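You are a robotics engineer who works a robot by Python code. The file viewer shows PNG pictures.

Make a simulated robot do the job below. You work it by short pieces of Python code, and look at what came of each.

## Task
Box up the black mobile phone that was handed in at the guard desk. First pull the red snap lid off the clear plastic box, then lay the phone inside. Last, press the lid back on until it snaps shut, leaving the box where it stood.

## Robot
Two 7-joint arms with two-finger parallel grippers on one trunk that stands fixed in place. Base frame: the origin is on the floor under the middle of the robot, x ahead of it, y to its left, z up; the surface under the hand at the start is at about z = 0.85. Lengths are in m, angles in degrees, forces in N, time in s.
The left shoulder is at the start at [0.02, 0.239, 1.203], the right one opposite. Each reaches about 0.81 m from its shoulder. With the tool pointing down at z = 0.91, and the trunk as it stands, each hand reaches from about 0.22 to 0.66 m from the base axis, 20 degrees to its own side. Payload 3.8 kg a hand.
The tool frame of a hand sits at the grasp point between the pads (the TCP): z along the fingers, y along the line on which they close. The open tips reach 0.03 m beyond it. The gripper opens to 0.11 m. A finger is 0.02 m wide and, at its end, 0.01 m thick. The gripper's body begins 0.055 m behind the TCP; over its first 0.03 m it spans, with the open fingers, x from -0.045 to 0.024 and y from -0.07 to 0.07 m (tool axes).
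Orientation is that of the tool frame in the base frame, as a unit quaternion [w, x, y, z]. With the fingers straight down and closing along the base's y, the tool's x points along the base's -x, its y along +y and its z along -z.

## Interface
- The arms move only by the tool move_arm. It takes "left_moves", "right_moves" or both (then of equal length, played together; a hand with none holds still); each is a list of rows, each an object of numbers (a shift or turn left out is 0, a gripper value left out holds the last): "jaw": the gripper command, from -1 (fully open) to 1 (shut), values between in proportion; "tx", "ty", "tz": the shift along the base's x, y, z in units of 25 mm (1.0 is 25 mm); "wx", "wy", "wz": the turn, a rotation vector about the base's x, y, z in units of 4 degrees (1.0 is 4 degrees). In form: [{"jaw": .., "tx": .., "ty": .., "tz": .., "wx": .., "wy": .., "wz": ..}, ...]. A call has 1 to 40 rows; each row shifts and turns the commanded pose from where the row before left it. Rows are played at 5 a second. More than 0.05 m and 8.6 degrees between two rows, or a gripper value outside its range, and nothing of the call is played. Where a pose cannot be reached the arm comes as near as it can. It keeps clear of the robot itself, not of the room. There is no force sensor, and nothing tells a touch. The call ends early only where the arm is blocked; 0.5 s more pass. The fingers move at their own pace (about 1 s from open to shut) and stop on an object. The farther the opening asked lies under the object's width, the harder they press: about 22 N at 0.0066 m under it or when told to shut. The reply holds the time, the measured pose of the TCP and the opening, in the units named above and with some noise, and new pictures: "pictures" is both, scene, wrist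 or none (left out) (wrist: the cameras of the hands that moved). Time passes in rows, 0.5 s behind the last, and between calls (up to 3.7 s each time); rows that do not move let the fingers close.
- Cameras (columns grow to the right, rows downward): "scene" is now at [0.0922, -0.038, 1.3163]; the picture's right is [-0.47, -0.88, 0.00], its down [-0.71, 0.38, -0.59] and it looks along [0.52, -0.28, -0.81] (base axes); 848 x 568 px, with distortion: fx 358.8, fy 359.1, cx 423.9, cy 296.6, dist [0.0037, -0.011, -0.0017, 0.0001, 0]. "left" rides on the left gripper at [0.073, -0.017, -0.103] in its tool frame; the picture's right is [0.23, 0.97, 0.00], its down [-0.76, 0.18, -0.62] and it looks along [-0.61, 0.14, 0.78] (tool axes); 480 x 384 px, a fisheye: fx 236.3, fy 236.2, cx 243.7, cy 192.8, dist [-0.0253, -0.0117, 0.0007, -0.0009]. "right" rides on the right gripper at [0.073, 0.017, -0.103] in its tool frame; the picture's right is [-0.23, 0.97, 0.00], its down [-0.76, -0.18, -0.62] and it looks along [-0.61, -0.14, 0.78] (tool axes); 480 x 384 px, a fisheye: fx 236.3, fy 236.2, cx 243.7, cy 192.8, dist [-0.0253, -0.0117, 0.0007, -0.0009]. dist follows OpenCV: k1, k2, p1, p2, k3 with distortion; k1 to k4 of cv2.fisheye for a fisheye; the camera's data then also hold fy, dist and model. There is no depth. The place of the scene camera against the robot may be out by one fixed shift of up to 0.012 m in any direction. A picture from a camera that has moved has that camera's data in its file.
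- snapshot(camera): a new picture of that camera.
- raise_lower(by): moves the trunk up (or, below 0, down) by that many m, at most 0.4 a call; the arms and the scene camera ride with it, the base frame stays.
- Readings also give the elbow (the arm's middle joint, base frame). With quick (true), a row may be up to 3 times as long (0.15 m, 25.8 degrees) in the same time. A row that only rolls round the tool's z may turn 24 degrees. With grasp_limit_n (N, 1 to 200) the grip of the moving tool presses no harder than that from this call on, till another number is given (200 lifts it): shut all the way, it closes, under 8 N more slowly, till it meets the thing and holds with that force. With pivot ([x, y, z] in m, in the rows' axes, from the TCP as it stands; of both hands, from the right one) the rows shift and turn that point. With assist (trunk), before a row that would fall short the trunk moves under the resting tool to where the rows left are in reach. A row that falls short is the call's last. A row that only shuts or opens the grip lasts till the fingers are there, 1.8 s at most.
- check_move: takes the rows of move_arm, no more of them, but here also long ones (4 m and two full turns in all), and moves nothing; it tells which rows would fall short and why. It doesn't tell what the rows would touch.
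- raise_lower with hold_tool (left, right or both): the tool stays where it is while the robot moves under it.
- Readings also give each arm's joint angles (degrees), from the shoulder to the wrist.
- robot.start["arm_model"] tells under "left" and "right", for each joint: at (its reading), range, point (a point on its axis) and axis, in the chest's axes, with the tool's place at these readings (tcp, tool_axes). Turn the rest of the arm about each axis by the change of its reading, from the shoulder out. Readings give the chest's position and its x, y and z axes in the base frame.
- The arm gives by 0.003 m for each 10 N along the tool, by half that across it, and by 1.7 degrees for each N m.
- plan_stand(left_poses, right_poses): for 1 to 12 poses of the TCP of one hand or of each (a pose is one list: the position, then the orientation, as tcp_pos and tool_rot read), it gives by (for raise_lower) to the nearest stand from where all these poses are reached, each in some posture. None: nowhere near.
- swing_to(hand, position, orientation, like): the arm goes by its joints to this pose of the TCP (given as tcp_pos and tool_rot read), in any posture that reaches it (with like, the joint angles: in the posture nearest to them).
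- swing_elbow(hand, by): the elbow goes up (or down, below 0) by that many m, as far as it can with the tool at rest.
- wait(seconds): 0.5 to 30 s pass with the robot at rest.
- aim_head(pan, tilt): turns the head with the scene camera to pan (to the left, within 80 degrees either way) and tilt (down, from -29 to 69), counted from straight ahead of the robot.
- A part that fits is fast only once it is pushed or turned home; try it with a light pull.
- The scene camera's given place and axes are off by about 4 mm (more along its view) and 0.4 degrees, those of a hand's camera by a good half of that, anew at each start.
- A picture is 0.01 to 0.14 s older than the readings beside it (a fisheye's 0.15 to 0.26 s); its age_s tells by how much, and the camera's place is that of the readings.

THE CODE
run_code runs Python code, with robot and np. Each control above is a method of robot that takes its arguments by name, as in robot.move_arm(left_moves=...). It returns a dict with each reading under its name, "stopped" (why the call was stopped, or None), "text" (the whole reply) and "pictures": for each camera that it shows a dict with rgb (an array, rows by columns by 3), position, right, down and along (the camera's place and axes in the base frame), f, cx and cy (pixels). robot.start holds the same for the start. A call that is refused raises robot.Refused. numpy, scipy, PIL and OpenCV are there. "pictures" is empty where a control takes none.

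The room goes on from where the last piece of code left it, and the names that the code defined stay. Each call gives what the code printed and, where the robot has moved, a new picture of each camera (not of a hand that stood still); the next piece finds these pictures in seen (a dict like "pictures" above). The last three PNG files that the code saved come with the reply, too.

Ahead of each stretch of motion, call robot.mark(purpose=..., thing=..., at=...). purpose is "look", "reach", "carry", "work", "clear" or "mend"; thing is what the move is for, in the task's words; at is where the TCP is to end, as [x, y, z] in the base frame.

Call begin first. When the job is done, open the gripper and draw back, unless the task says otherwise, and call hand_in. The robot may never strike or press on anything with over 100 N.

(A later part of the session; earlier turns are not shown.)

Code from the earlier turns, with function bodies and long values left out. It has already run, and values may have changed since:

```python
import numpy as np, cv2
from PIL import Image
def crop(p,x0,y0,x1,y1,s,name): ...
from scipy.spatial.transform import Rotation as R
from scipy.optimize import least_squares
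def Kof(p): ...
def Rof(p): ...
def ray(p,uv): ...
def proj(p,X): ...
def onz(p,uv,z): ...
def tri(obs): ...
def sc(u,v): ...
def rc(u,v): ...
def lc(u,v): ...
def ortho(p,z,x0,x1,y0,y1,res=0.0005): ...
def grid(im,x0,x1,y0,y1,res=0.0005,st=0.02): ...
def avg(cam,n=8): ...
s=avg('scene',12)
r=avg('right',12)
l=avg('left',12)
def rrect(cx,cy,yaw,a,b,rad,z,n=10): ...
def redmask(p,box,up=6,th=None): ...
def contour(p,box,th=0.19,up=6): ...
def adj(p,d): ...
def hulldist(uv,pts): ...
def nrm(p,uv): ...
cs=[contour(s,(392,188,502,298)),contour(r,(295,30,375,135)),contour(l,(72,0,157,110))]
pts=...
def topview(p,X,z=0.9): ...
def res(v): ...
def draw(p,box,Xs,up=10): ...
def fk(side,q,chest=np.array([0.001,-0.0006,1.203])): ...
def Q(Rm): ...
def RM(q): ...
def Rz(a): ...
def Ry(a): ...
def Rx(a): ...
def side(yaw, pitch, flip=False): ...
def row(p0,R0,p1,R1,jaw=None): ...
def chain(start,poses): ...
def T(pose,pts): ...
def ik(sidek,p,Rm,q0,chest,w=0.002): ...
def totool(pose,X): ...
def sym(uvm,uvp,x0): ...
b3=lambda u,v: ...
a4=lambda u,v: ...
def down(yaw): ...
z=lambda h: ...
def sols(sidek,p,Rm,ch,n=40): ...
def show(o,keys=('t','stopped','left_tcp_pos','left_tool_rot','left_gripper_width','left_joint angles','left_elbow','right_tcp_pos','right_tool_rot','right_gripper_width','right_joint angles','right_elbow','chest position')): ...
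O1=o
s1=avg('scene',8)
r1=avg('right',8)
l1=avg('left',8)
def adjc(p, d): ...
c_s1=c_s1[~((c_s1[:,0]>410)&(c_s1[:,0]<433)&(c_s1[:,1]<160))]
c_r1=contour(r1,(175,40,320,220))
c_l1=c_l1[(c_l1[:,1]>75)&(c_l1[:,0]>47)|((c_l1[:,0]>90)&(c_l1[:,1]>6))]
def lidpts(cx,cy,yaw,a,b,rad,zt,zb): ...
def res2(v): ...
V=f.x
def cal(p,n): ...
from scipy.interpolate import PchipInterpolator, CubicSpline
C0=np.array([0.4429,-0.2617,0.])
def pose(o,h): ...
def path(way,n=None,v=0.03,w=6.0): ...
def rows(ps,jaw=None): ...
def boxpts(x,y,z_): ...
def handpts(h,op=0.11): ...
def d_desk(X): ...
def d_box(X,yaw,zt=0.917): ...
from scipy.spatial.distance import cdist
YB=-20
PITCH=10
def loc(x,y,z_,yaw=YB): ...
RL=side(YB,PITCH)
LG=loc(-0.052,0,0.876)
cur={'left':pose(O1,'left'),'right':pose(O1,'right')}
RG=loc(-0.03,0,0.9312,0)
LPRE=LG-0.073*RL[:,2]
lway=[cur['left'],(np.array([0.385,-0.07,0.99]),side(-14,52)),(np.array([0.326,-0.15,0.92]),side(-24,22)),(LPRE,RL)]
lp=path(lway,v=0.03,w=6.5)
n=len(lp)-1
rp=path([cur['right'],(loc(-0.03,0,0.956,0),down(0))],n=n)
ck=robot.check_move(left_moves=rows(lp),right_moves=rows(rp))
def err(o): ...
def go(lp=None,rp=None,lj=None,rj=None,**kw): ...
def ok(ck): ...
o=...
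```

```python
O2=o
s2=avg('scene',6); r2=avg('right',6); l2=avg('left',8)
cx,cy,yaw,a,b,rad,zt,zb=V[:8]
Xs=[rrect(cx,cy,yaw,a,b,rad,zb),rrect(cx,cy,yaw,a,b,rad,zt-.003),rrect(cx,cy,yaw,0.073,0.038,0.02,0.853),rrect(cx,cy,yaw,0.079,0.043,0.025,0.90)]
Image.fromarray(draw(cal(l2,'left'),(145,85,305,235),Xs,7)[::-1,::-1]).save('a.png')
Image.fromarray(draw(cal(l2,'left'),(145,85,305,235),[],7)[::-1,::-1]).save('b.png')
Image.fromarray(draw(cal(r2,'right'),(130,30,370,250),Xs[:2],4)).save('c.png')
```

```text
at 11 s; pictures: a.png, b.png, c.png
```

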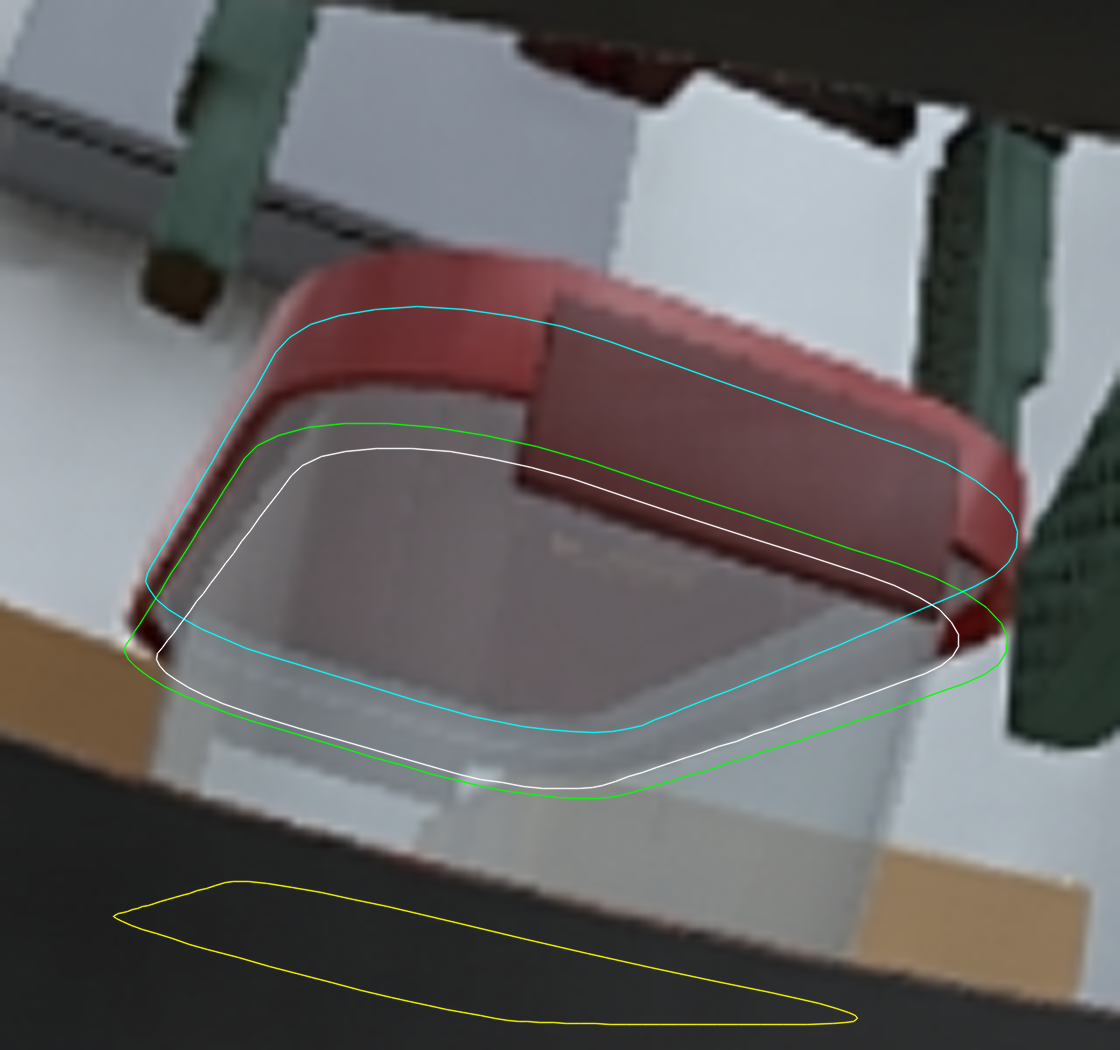

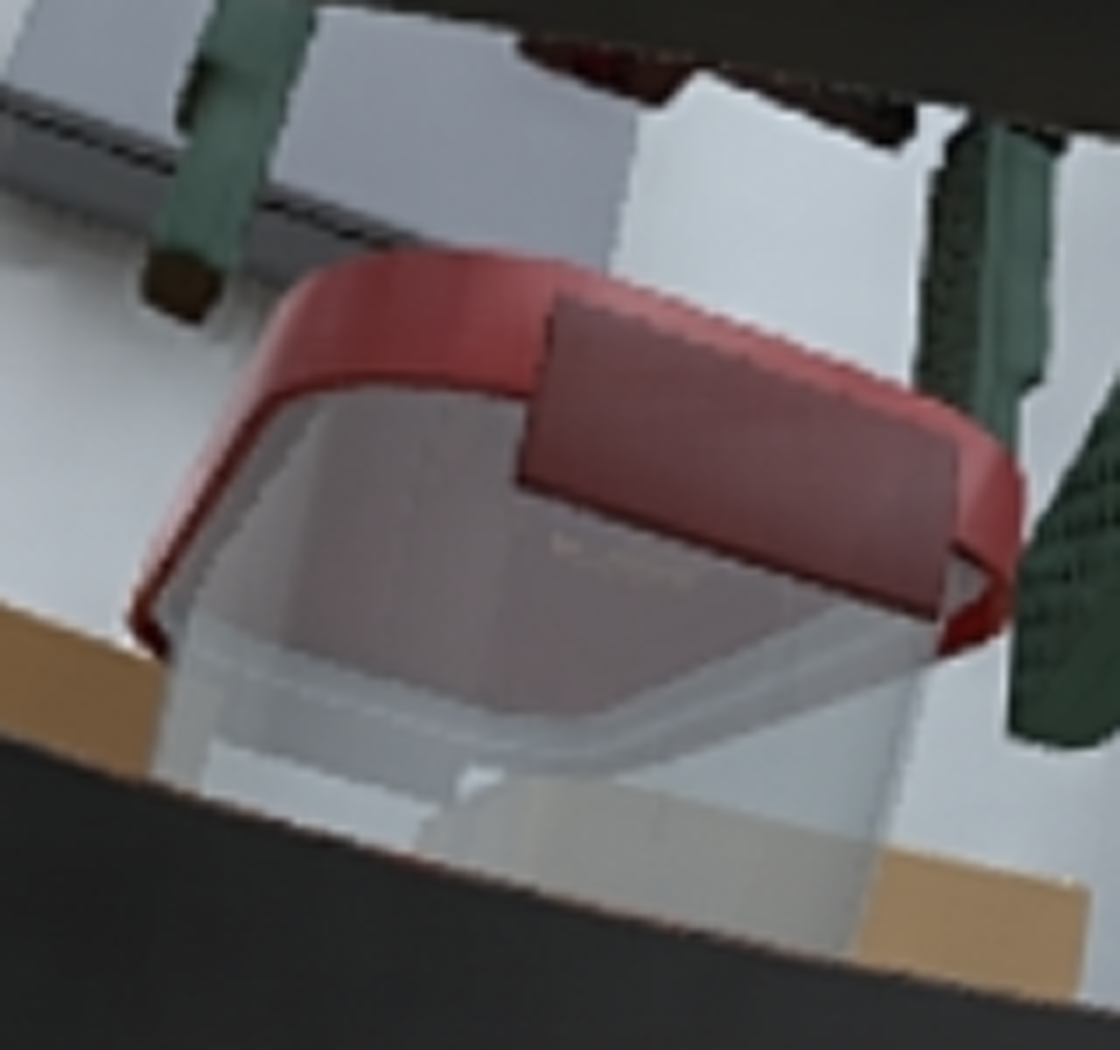

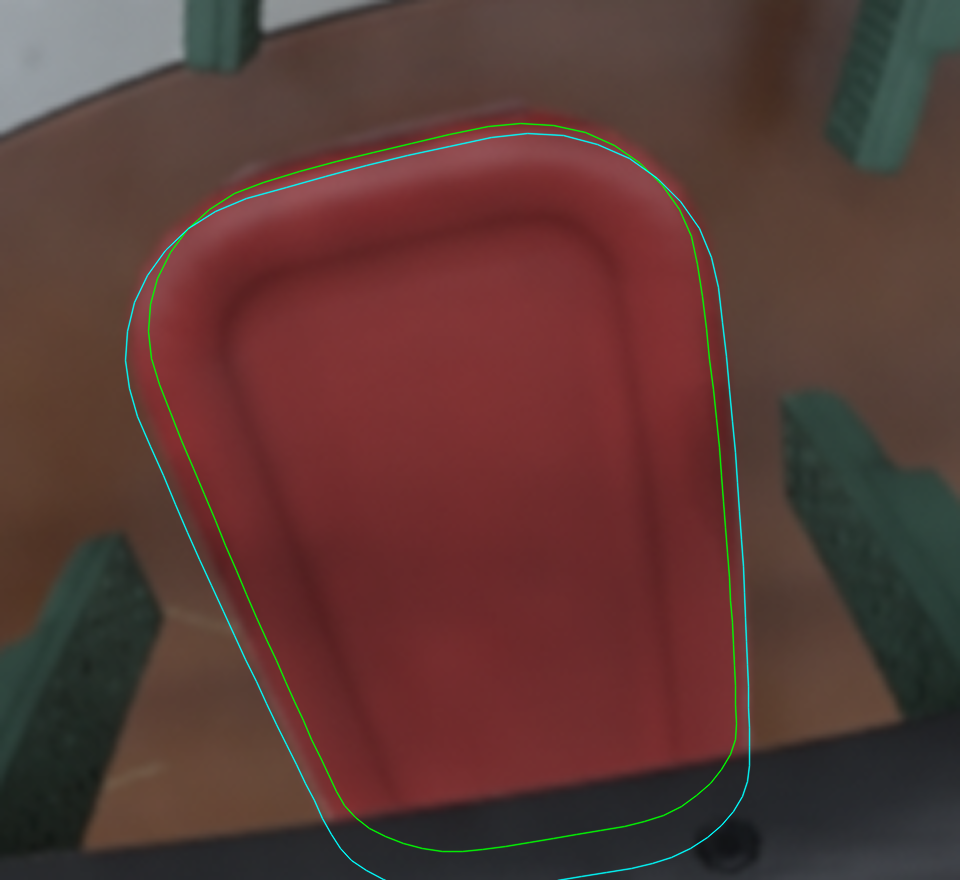

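```python
def lf(u,v): return np.array([145+((1120-1-u)+.5)/7-.5,85+((1050-1-v)+.5)/7-.5])
def s1c(u,v): return np.array([390+(u+.5)/8-.5,135+(v+.5)/8-.5])
def s0c(u,v): return np.array([392+(u+.5)/10-.5,188+(v+.5)/10-.5])
l2_sil=np.array([lf(*p) for p in [(128,615),(165,525),(220,420),(275,315),(315,268),(400,248),(480,250),(560,261),(700,310),(850,366),(950,405),(1000,440),(1024,490)]])
l2_low=np.array([lf(*p) for p in [(135,612),(180,535),(230,450),(270,396),(320,376),(400,371),(470,376),(520,386),(960,538),(995,562)]])
flap=[(l2,2,[lf(553,295),lf(957,440),lf(520,478),lf(940,610)]),(s1,0,[s1c(617,735),s1c(893,632),s1c(612,828),s1c(868,725)]),(s,0,[s0c(690,893),s0c(975,775),s0c(683,978),s0c(950,860)])]
c_r2=contour(r2,(150,45,330,240)); c_r2=c_r2[(c_r2[:,1]<205)]; c_r2=c_r2[~((c_r2[:,1]<78)&(c_r2[:,0]>185)&(c_r2[:,0]<268))]
c_r1b=c_r1[~((c_r1[:,1]<68)&(c_r1[:,0]>205)&(c_r1[:,0]<262))]
views=[(s,0,cs[0]),(r,1,cs[1]),(l,2,cs[2]),(s1,0,c_s1),(r1,1,c_r1b),(l1,2,c_l1),(r2,1,c_r2)]
def pin(p,X):
    c=(X-p['position'])@Rof(p).T; return c[:,:2]/c[:,2:]*p['f']
def pinuv(p,uv):
    c=ray(p,uv)@Rof(p).T; return c[:,:2]/c[:,2:]*p['f']
def polyd(poly,pts):
    a_=poly; e=np.roll(poly,-1,0)-poly; L=(e**2).sum(1)+1e-12
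    t=np.clip(((pts[:,None]-a_)*e).sum(2)/L,0,1); d=pts[:,None]-(a_+t[...,None]*e); dn=np.linalg.norm(d,axis=2); i=dn.argmin(1); k=np.arange(len(pts))
    return dn[k,i]*np.sign(e[i,0]*d[k,i,1]-e[i,1]*d[k,i,0])
PR2=pose(O2,'right'); PL2=pose(O2,'left')
def res3(v,verbose=False):
    D=v[8:26].reshape(3,6); X=lidpts(*v[:8]); out=[]
    for p,i,c in views:
        p=adjc(p,D[i]); dist=np.linalg.norm(p['position']-[.44,-.26,.91]); px=dist/p['f']
        out.append((hulldist(topview(p,X),onz(p,c,0.9)[:,:2])-v[26]*px)/px/3.5)
    p=adjc(l2,D[2])
    out.append(hulldist(pin(p,X),pinuv(p,l2_sil))/1.0)
    out.append(polyd(pin(p,rrect(*v[:6],v[7])),pinuv(p,l2_low))/1.0)
    fx,fw,ft,fb=v[27:31]
    F=np.array([v[0],v[1],0])+np.array([[-fx,fw,ft],[-fx,-fw,ft],[-fx,fw,fb],[-fx,-fw,fb]])@Rz(v[2]).T
    for p,i,uv in flap: out.append((proj(adjc(p,D[i]),F)-np.array(uv)).ravel()/0.8)
    out.append((proj(adjc(l2,D[2]),T(PR2,[[0,0.060,0.03]]))[0]-lf(182,285))/1.0)
    cm=[adjc(p,D[i]) for i,p in enumerate((s,r,l))]
    for i,o in enumerate(pts):
        Xp,_=tri(list(zip(cm,o)))
        for p,uv in zip(cm,o): out.append((proj(p,Xp)[0]-uv)/0.6)
        if i<2: out.append([(Xp[2]-0.85)/0.003])
    out.append(D[0]/np.array([.006]*3+[.005]*3)); out.append(D[1]/np.array([.0015]*3+[.003]*3)); out.append(D[2]/np.array([.0015]*3+[.003]*3)); out.append([v[26]/0.5])
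    if verbose:
        for a_ in out[:13]: print(len(a_),np.round(np.mean(a_),2),np.round(np.std(a_),2))
    return np.concatenate(out)
f=least_squares(res3,np.r_[V,0.087,0.025,0.912,0.892],x_scale=np.r_[.001,.001,1,[.001]*23,1,[.001]*4],loss='soft_l1')
V3=f.x; D=V3[8:26].reshape(3,6); print(V3[:8],D,V3[26:],f.cost); _=res3(V3,True)
cm=[adjc(p,D[i]) for i,p in enumerate((s,r,l))]
for o_ in pts: print(tri(list(zip(cm,o_)))[0])
cx,cy,yaw,a,b,rad,zt,zb=V3[:8]
Xs=[rrect(cx,cy,yaw,a,b,rad,zb),rrect(cx,cy,yaw,a,b,rad,zt-.003),rrect(cx,cy,yaw,0.075,0.039,0.02,0.873),rrect(cx,cy,yaw,0.076,0.041,0.022,0.90)]
edge=np.c_[np.full(30,.332),np.linspace(-.4,-.1,30),np.full(30,.85)]
Image.fromarray(draw(cal(l2,'left'),(145,85,305,235),Xs+[np.vstack([edge,edge[::-1]])],7)[::-1,::-1]).save('a.png')
Image.fromarray(draw(cal(r2,'right'),(130,30,370,250),Xs[:2],4)).save('c.png')
```

```text
[ 0.4388 -0.26   -0.2571  0.0842  0.0478  0.0288  0.9167  0.9   ] [[-0.0023  0.0038  0.0026 -0.      0.0003  0.0042]
 [-0.     -0.0029 -0.0004  0.0007  0.0048  0.0039]
 [ 0.0006 -0.0016 -0.0014  0.0028 -0.0005  0.0054]] [0.4234 0.085  0.0243 0.9102 0.8903] 37.72035711489004
204 -0.0 0.11
241 0.04 0.18
270 -0.03 0.14
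202 -0.03 0.11
367 0.1 0.17
165 -0.02 0.14
292 -0.09 0.19
13 0.13 0.37
10 0.05 0.2
8 -0.11 0.33
8 -0.1 0.52
8 -0.02 0.29
2 -0.31 0.64
[ 0.5254 -0.3842  0.8491]
[ 0.5334 -0.4284  0.8524]
[ 0.5209 -0.4705  0.8621]
[ 0.5055 -0.4301  0.8619]
[ 0.4128 -0.4649  0.8619]
[ 0.4273 -0.5033  0.8626]
at 11 s; pictures: a.png, c.png
```

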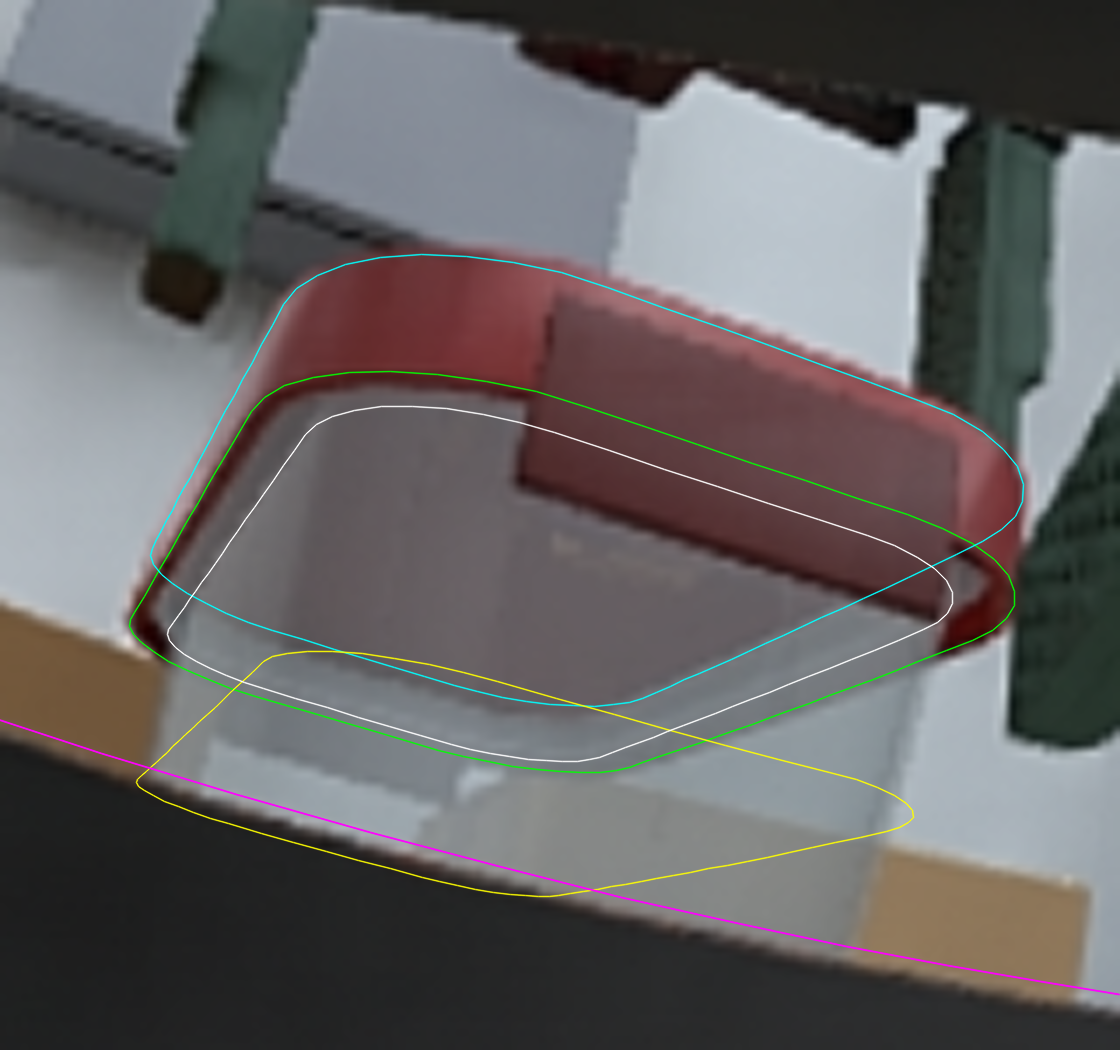

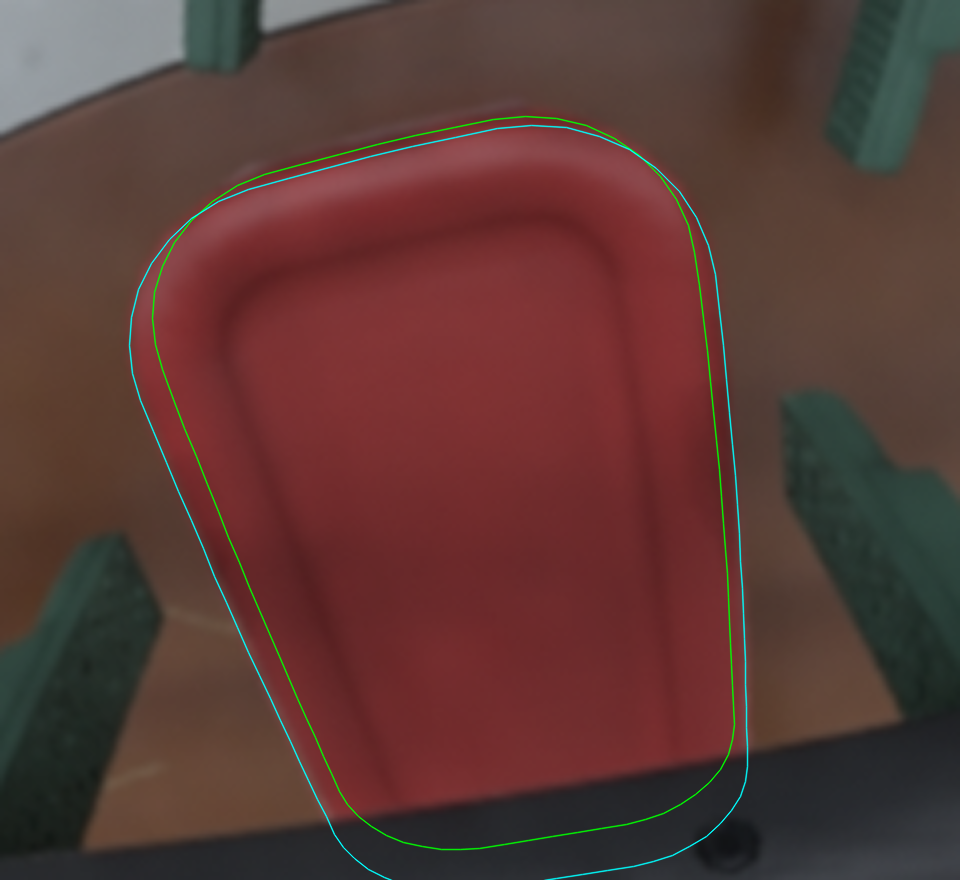

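```python
C0=np.array([0.4392,-0.2603,0.])
cur['right']=pose(O2,'right')
RG=loc(-0.03,0,0.9313,0)
rp=path([cur['right'],(RG+[0,0,0.016],down(-0.2)),(RG,down(-0.2))],n=5)
robot.mark(purpose='reach',thing='red snap lid',at=[float(a) for a in RG])
o=go(rp=rp+[rp[-1]]*2,rj=[-1]*6+[1])
```

```text
left pos [ 0.3263 -0.2182  0.8871] err mm [-0.2  1.1 -1.6] deg [-0.2   0.01 -0.02] w 0.1098 q [71.8, -21.5, -113.9, 97.4, -6.0, -101.8, 106.8]
right pos [ 0.4085 -0.2607  0.9308] err mm [-0.7 -0.4 -0.5] deg [ 0.23  0.34 -0.14] w 0.0967 q [109.2, 55.1, -110.6, 113.2, -81.4, 81.5, -124.1]
t 13.3 stopped None chest [-0.0, 0.001, 1.104]
at 13 s; pictures: scene, right
```

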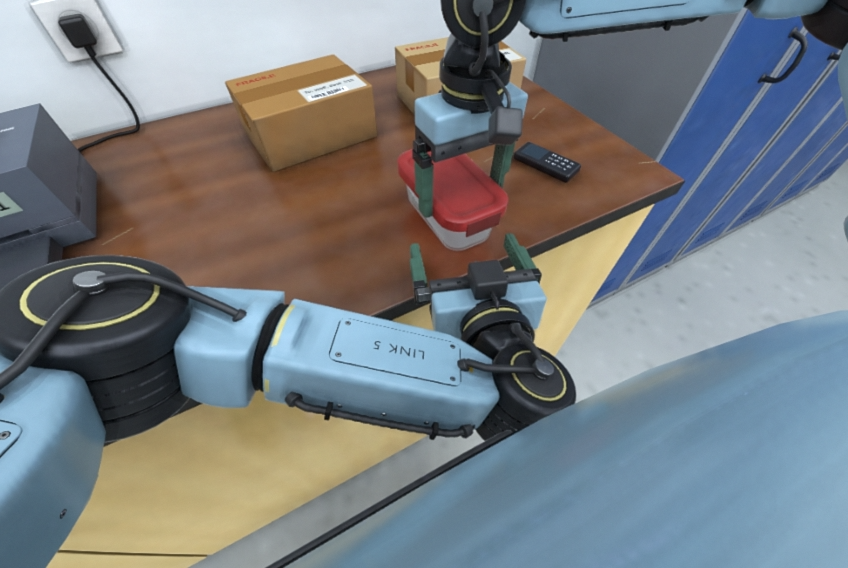

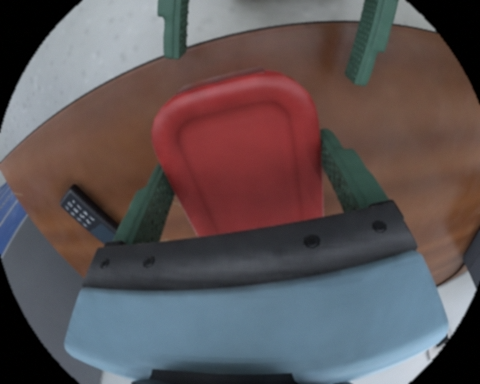

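```python
O3=o
l3=avg('left',6); r3=avg('right',6); s3=avg('scene',6)
Image.fromarray(draw(cal(l3,'left'),(145,85,305,235),Xs[:1],7)[::-1,::-1]).save('a.png')
Image.fromarray(draw(cal(s3,'scene'),(390,135,520,255),Xs[:2],8)).save('b.png')
```

```text
at 13 s; pictures: a.png, b.png
```

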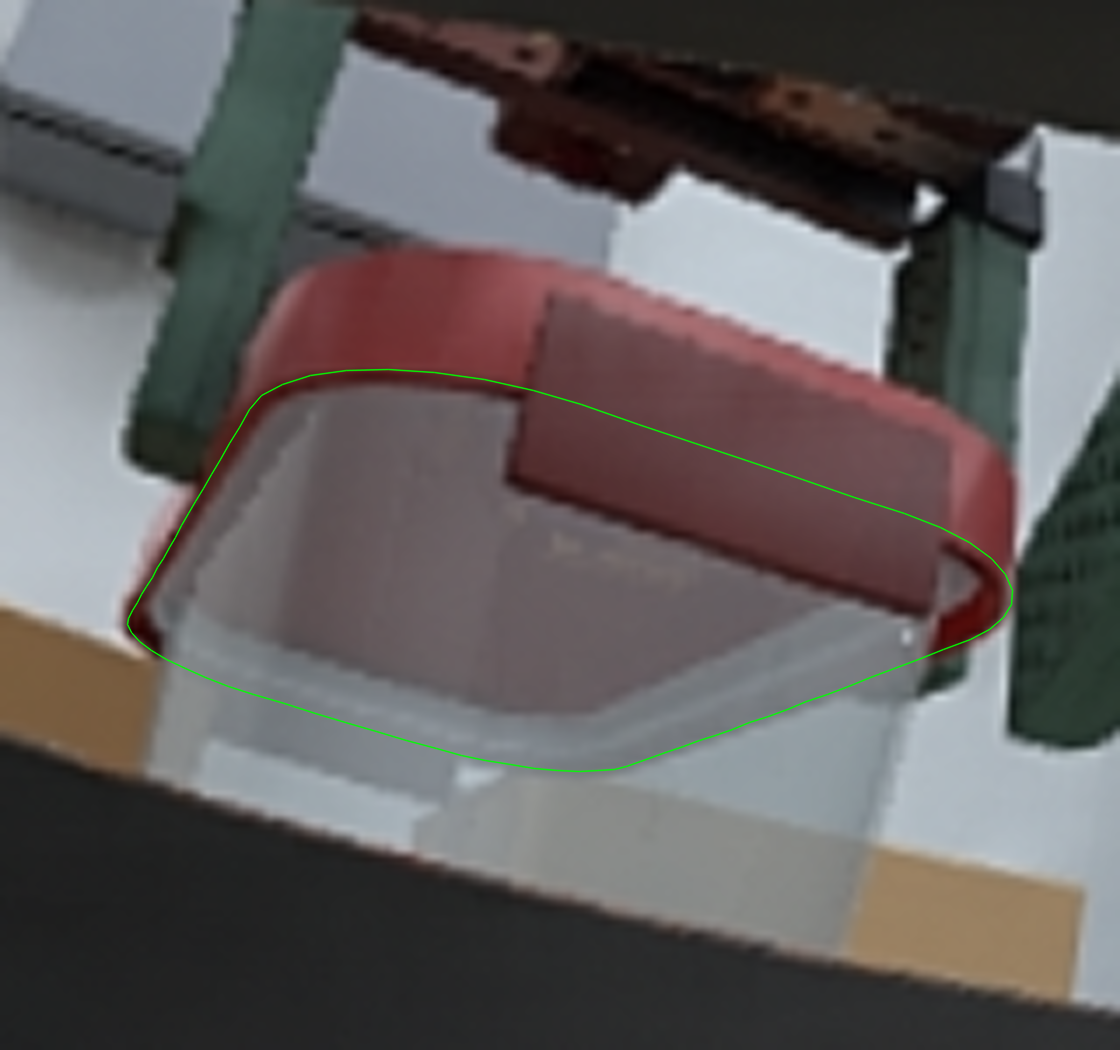

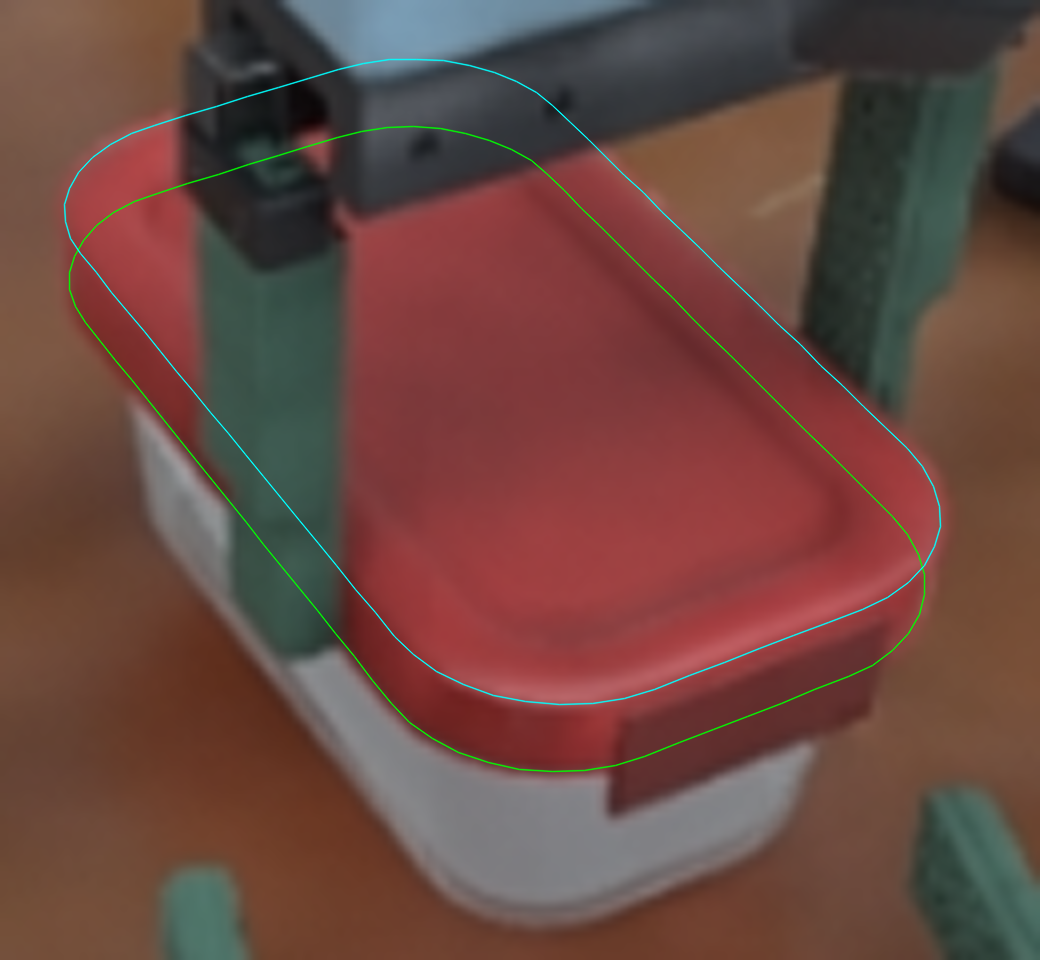

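```python
def arc(p0,ang,lift,n,center):
    out=[]
    for i in range(n+1):
        t=i/n; sm=t*t*(3-2*t); M=Rz(ang*sm)
        out.append((center+M@(p0[0]-center)+[0,0,lift*np.sin(np.pi*t)**0.7 if 0<i<n else 0],M@p0[1]))
    return out
rp=arc(cur['right'],-20,0.002,7,C0)
robot.mark(purpose='work',thing='clear plastic box (turn it on the spot so the left hand can hold it)',at=[float(a) for a in rp[-1][0]])
o=go(rp=rp); O4=o
l4=avg('left',4); r4=avg('right',4); s4=avg('scene',4)
a,b,rad,zt,zb=V3[3:8]
def lidX(c,yaw,dz=0): return [rrect(c[0],c[1],yaw,a,b,rad,zb+dz),rrect(c[0],c[1],yaw,a,b,rad,zt-.003+dz)]
Xs=lidX(C0,-20.3)+[rrect(C0[0],C0[1],-20.3,0.071,0.036,0.02,0.853)]
Image.fromarray(draw(cal(l4,'left'),(145,85,345,255),Xs,6)[::-1,::-1]).save('a.png')
Image.fromarray(draw(cal(s4,'scene'),(390,125,530,265),Xs,7)).save('b.png')
```

```text
left pos [ 0.3263 -0.2182  0.8871] err mm [-0.2  1.1 -1.6] deg [-0.29 -0.07  0.08] w 0.1098 q [71.8, -21.5, -113.9, 97.4, -6.0, -101.9, 106.8]
right pos [ 0.4092 -0.2488  0.9313] err mm [-1.8  1.2  0. ] deg [ 0.06  0.34 -0.31] w 0.0967 q [110.1, 53.2, -111.8, 113.0, -80.8, 80.5, -102.8]
t 15.1 stopped None chest [-0.0, 0.001, 1.1038]
at 15 s; pictures: scene, right, a.png, b.png
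```

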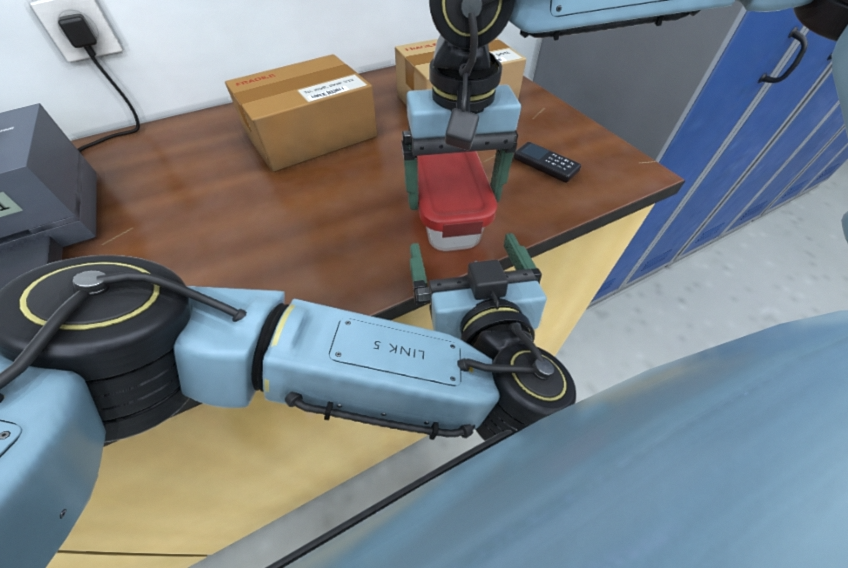

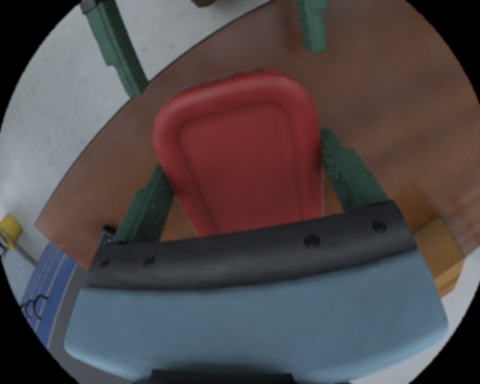

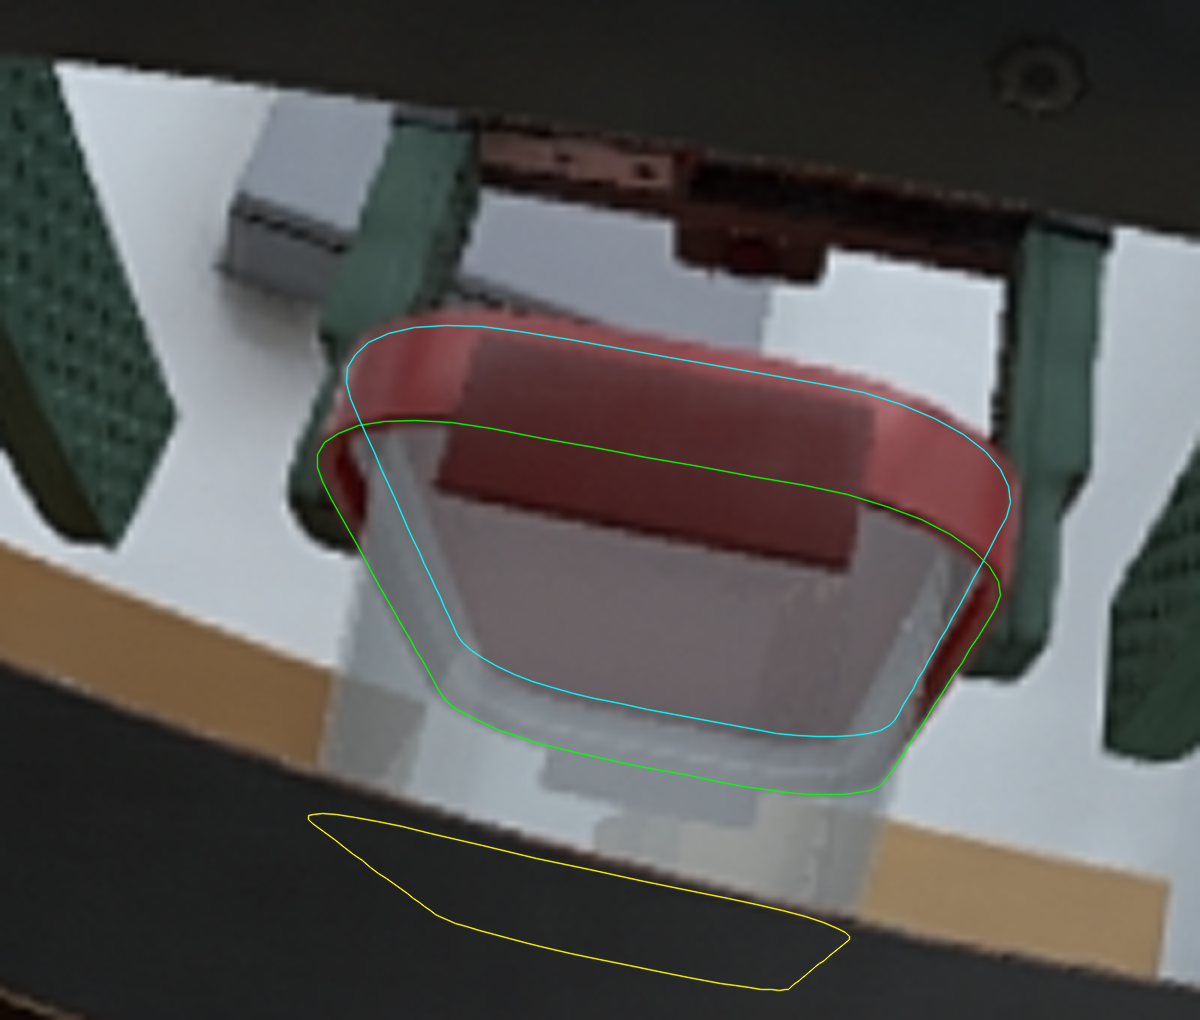

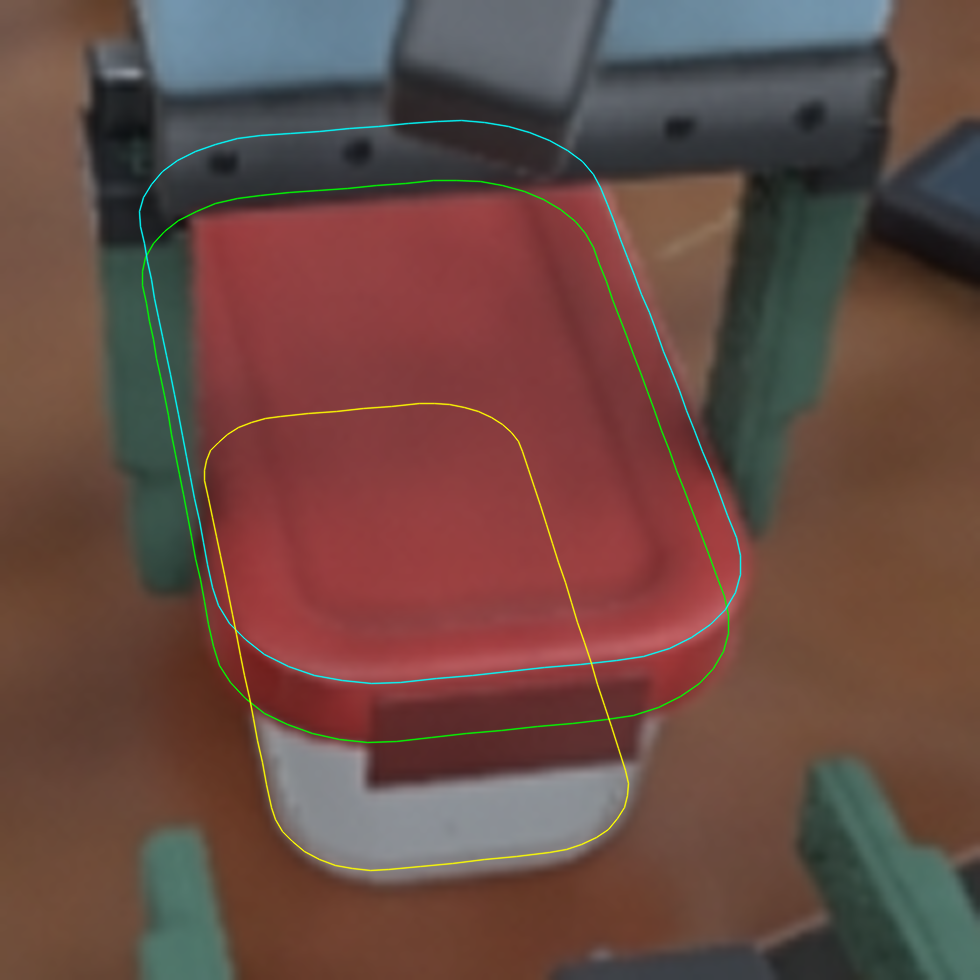

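```python
PR4=pose(O4,'right'); yb=np.degrees(np.arctan2(-PR4[1][1,0],-PR4[1][0,0])); print(yb)
YB=-20.4
C1=np.r_[PR4[0][:2],0]+Rz(YB)@[0.0305,0,0]; print(C1)
def loc1(x,y,z_): return C1+Rz(YB)@np.array([x,y,z_])
RL=side(YB,PITCH); LG=loc1(-0.053,0,0.876)
cur['left']=pose(O4,'left')
lp=path([cur['left'],(LG-0.035*RL[:,2],RL),(LG,RL)],n=7)
print(min(d_desk(T(a_,handpts('left'))) for a_ in lp))
ck=robot.check_move(left_moves=rows(lp)); print(ck['text'])
if ok(ck):
    robot.mark(purpose='reach',thing='clear plastic box (hold it down)',at=[float(a_) for a_ in LG])
    o=go(lp=lp+[lp[-1]]*2,lj=[-1]*8+[1]); O5=o
```

```text
-20.507376704328646
[ 0.4378 -0.2594  0.    ]
0.010942477139869844
every row is in reach
left pos [ 0.3885 -0.2416  0.8761] err mm [ 0.4 -0.6  0.1] deg [ 0.21 -0.23 -0.14] w 0.0778 q [63.6, -18.7, -105.9, 84.7, -14.9, -87.0, 97.8]
right pos [ 0.4093 -0.2488  0.9312] err mm [-1.7  1.2 -0.1] deg [ 0.17  0.32 -0.19] w 0.0967 q [110.0, 53.2, -111.8, 113.0, -80.8, 80.4, -102.7]
t 17.9 stopped None chest [0.0001, 0.001, 1.1045]
at 18 s; pictures: scene, left
```

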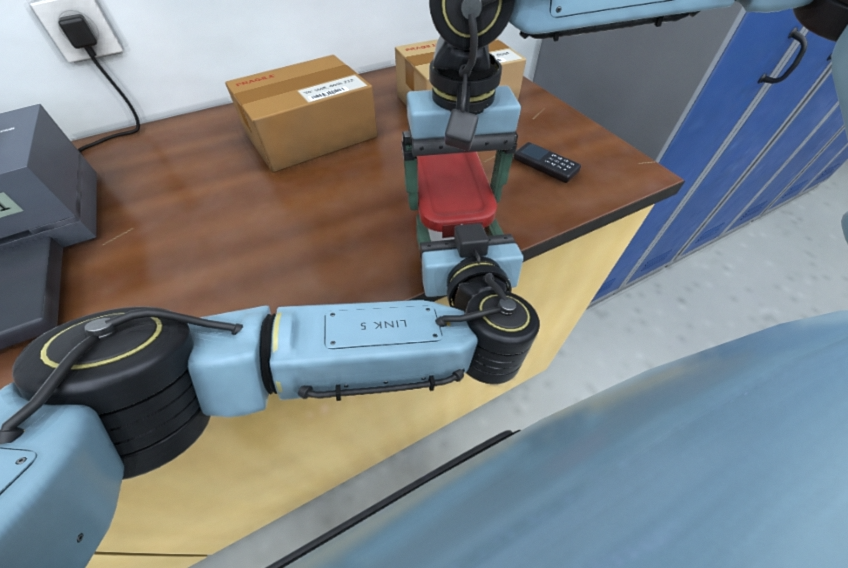

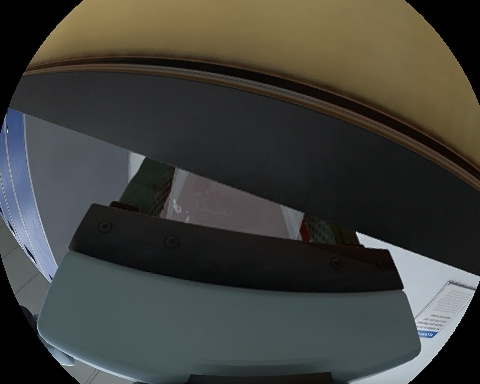

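```python
s5=avg('scene',6); r5=avg('right',6); l5=avg('left',4)
PR5=pose(O5,'right'); PL5=pose(O5,'left')
n=10
p0,m0=cur['right']; q0_,n0=cur['left']
rp=[(p0+z(0.030*(i/n)**1.3),m0) for i in range(n+1)]
lp=[(q0_-z(0.001*min(1,i/2)),n0) for i in range(n+1)]
robot.mark(purpose='work',thing='red snap lid (pull it off)',at=[float(a_) for a_ in rp[-1][0]])
o=go(lp,rp); O6=o
s6=avg('scene',4); crop(s6,390,110,540,270,6,'a.png')
```

```text
left pos [ 0.3886 -0.2413  0.8759] err mm [ 0.5 -0.3  0.9] deg [ 0.29 -0.25 -0.07] w 0.0778 q [63.6, -18.7, -105.9, 84.7, -14.9, -87.0, 97.7]
right pos [ 0.4117 -0.2504  0.9625] err mm [ 0.7 -0.4  1.2] deg [ 0.17  0.32 -0.42] w 0.0967 q [112.5, 53.3, -109.6, 112.4, -77.9, 84.0, -103.4]
t 20.4 stopped None chest [-0.0001, 0.0011, 1.1045]
at 20 s; pictures: scene, right, a.png
```

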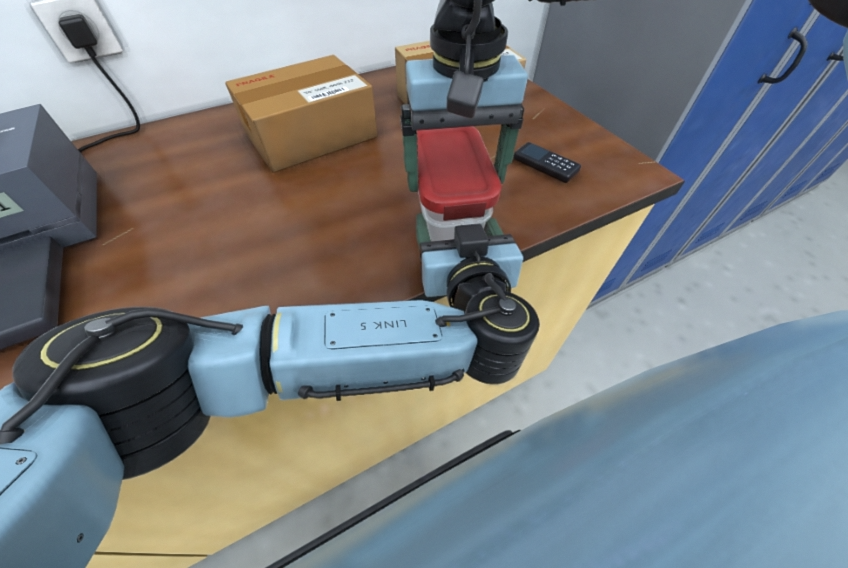

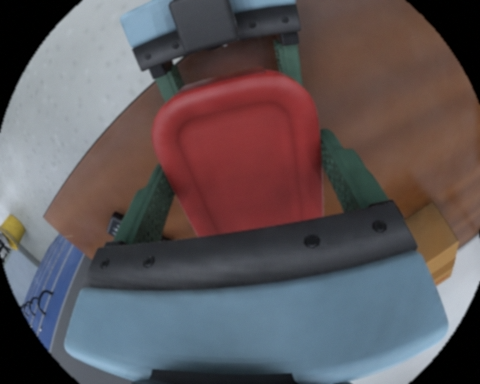

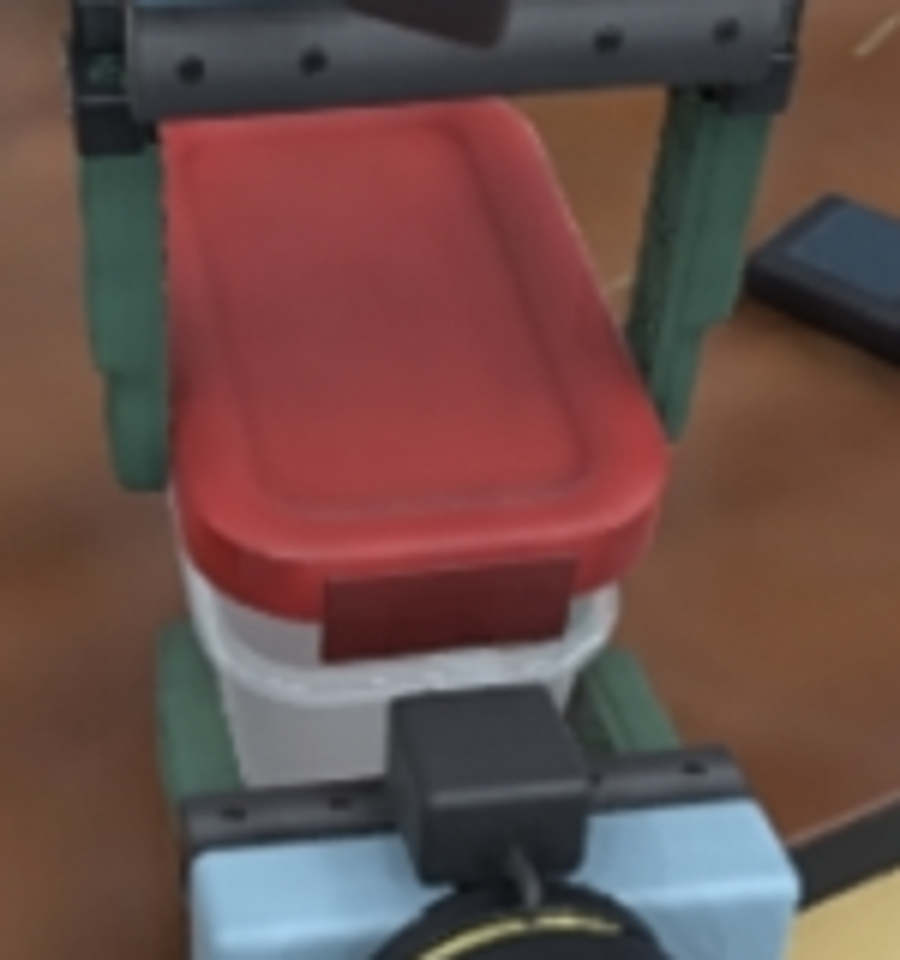

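```python
r6=avg('right',4)
def lidshift(pa,pb,box=(150,60,330,235)):
    ca=contour(pa,box); cb=contour(pb,box)
    return ca[:,1].min()-cb[:,1].min(), ca[:,0].min()-cb[:,0].min(), ca[:,0].max()-cb[:,0].max()
print('lid shift in hand px',lidshift(r6,r5))
PK=loc1(-0.012,0.137,0)   # lid centre on the desk
gk=PK+Rz(YB)@[-0.0305,0,0]; m0=cur['right'][1]; p0=cur['right'][0]
lat=Rz(YB)@[0,1,0]
rp=path([cur['right'],(p0+0.03*lat+z(0.012),m0),(gk-0.025*lat+z(0.965),m0),(gk+z(0.925),m0),(gk+z(0.897),m0)],v=0.028)
rp+=[(gk+z(h),m0) for h in (0.893,0.890,0.8875)]
ck=robot.check_move(right_moves=rows(rp)); print(ck['text'],len(rp),PK)
if ok(ck):
    robot.mark(purpose='carry',thing='red snap lid (set it beside the box)',at=[float(a_) for a_ in gk+z(0.882)])
    o=go(rp=rp); O7=o
    r7=avg('right',4); s7=avg('scene',4); print('lid shift in hand px',lidshift(r7,r5)); crop(s7,280,130,520,290,5,'a.png')
```

```text
lid shift in hand px (np.float64(0.0), np.float64(0.16666666666668561), np.float64(-0.16666666666662877))
every row is in reach 14 [ 0.4743 -0.1268  0.    ]
left pos [ 0.3885 -0.2413  0.8759] err mm [ 0.4 -0.3  0.9] deg [ 0.27 -0.4  -0.07] w 0.0778 q [63.5, -18.7, -106.0, 84.5, -15.0, -86.9, 97.8]
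right pos [ 0.4448 -0.1152  0.8907] err mm [-0.9  1.   3.2] deg [ 0.29  0.3  -0.31] w 0.0967 q [102.1, 29.2, -110.3, 100.0, -81.4, 74.1, -91.8]
t 23.4 stopped None chest [-0.0011, -0.0008, 1.1055]
lid shift in hand px (np.float64(0.6666666666666714), np.float64(-0.5), np.float64(0.0))
at 23 s; pictures: scene, right, a.png
```

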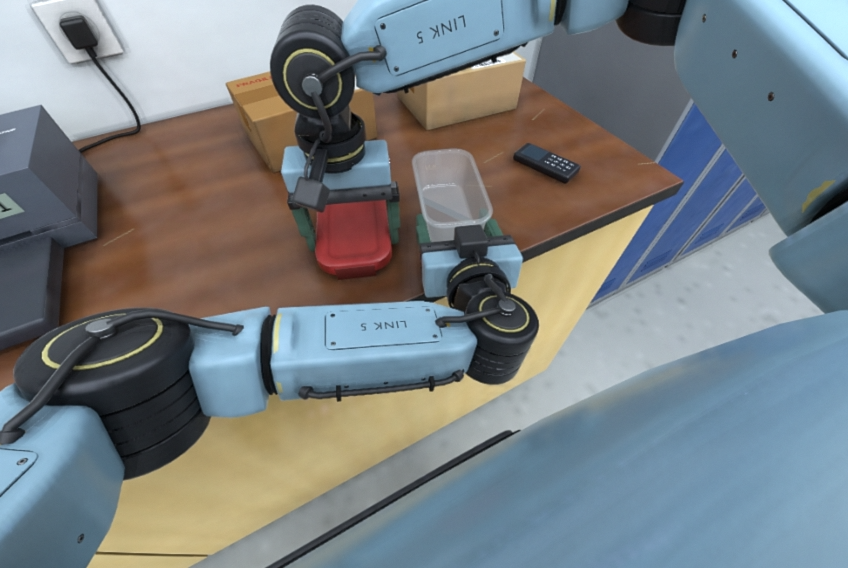

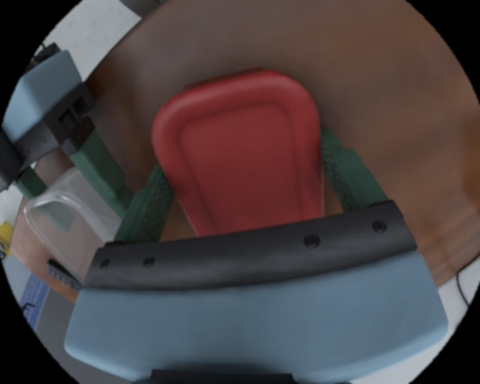

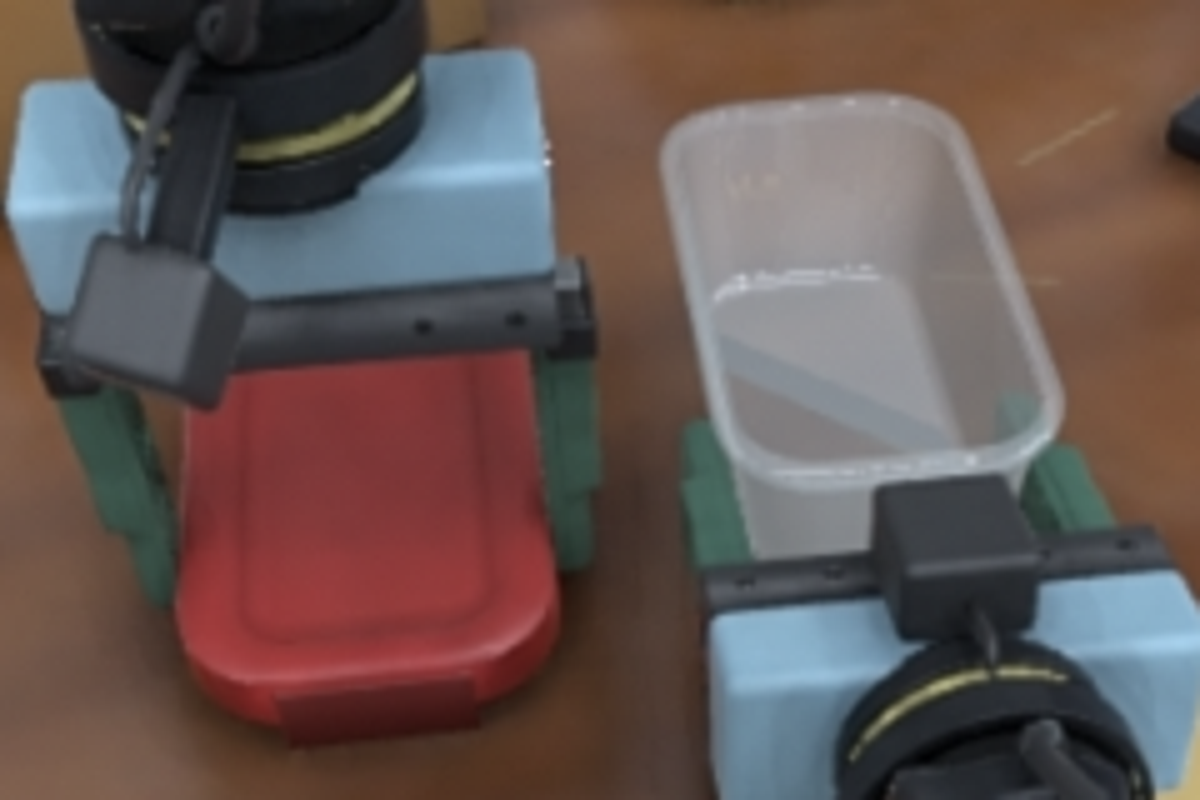

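```python
PR7=pose(O7,'right')
PH=np.array([0.4666,-0.4672,0]); YP=19.9
p0,m0=cur['right']
robot.mark(purpose='clear',thing='red snap lid',at=[float(a_) for a_ in p0+z(0.04)])
way=[cur['right'],(p0+z(0.04),m0),(np.array([0.448,-0.16,0.972]),down(-28)),(np.array([0.458,-0.33,0.975]),down(-55)),(PH+[0,0.02,0.95],down(YP-89)),(PH+z(0.918),down(YP-90))]
rp=path(way,v=0.036)
print(len(rp),min(d_box(T(a_,handpts('right'))+C0-C1,YB,0.913) for a_ in rp))
ck=robot.check_move(right_moves=rows(rp)); print(ck['text'])
if ok(ck):
    o=go(rp=[cur['right']]*2,rj=-1)
    robot.mark(purpose='reach',thing='black mobile phone',at=[float(a_) for a_ in PH+z(0.8825)])
    o=go(rp=rp); O8=o
```

```text
17 0.012917169477587897
every row is in reach
left pos [ 0.3885 -0.2413  0.8759] err mm [ 0.4 -0.3  0.9] deg [ 0.31 -0.25  0.09] w 0.0778 q [63.5, -18.7, -106.0, 84.5, -15.0, -86.9, 97.8]
right pos [ 0.4454 -0.1155  0.8883] err mm [-0.3  0.7  0.8] deg [ 0.29  0.3  -0.31] w 0.1098 q [101.9, 29.2, -110.4, 100.1, -81.6, 73.9, -91.7]
t 23.9 stopped None chest [-0.0008, -0.0008, 1.1054]
left pos [ 0.3885 -0.2413  0.8759] err mm [ 0.4 -0.3  0.9] deg [ 0.27 -0.4  -0.07] w 0.0778 q [63.5, -18.7, -106.0, 84.6, -15.0, -87.0, 97.7]
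right pos [ 0.4652 -0.4655  0.9176] err mm [-1.4  1.7 -0.4] deg [ 0.2   0.28 -0.11] w 0.1098 q [109.4, 65.1, -116.9, 83.7, -80.6, 82.1, -93.9]
t 27.5 stopped None chest [-0.0001, 0.001, 1.1045]
at 28 s; pictures: scene, right
```

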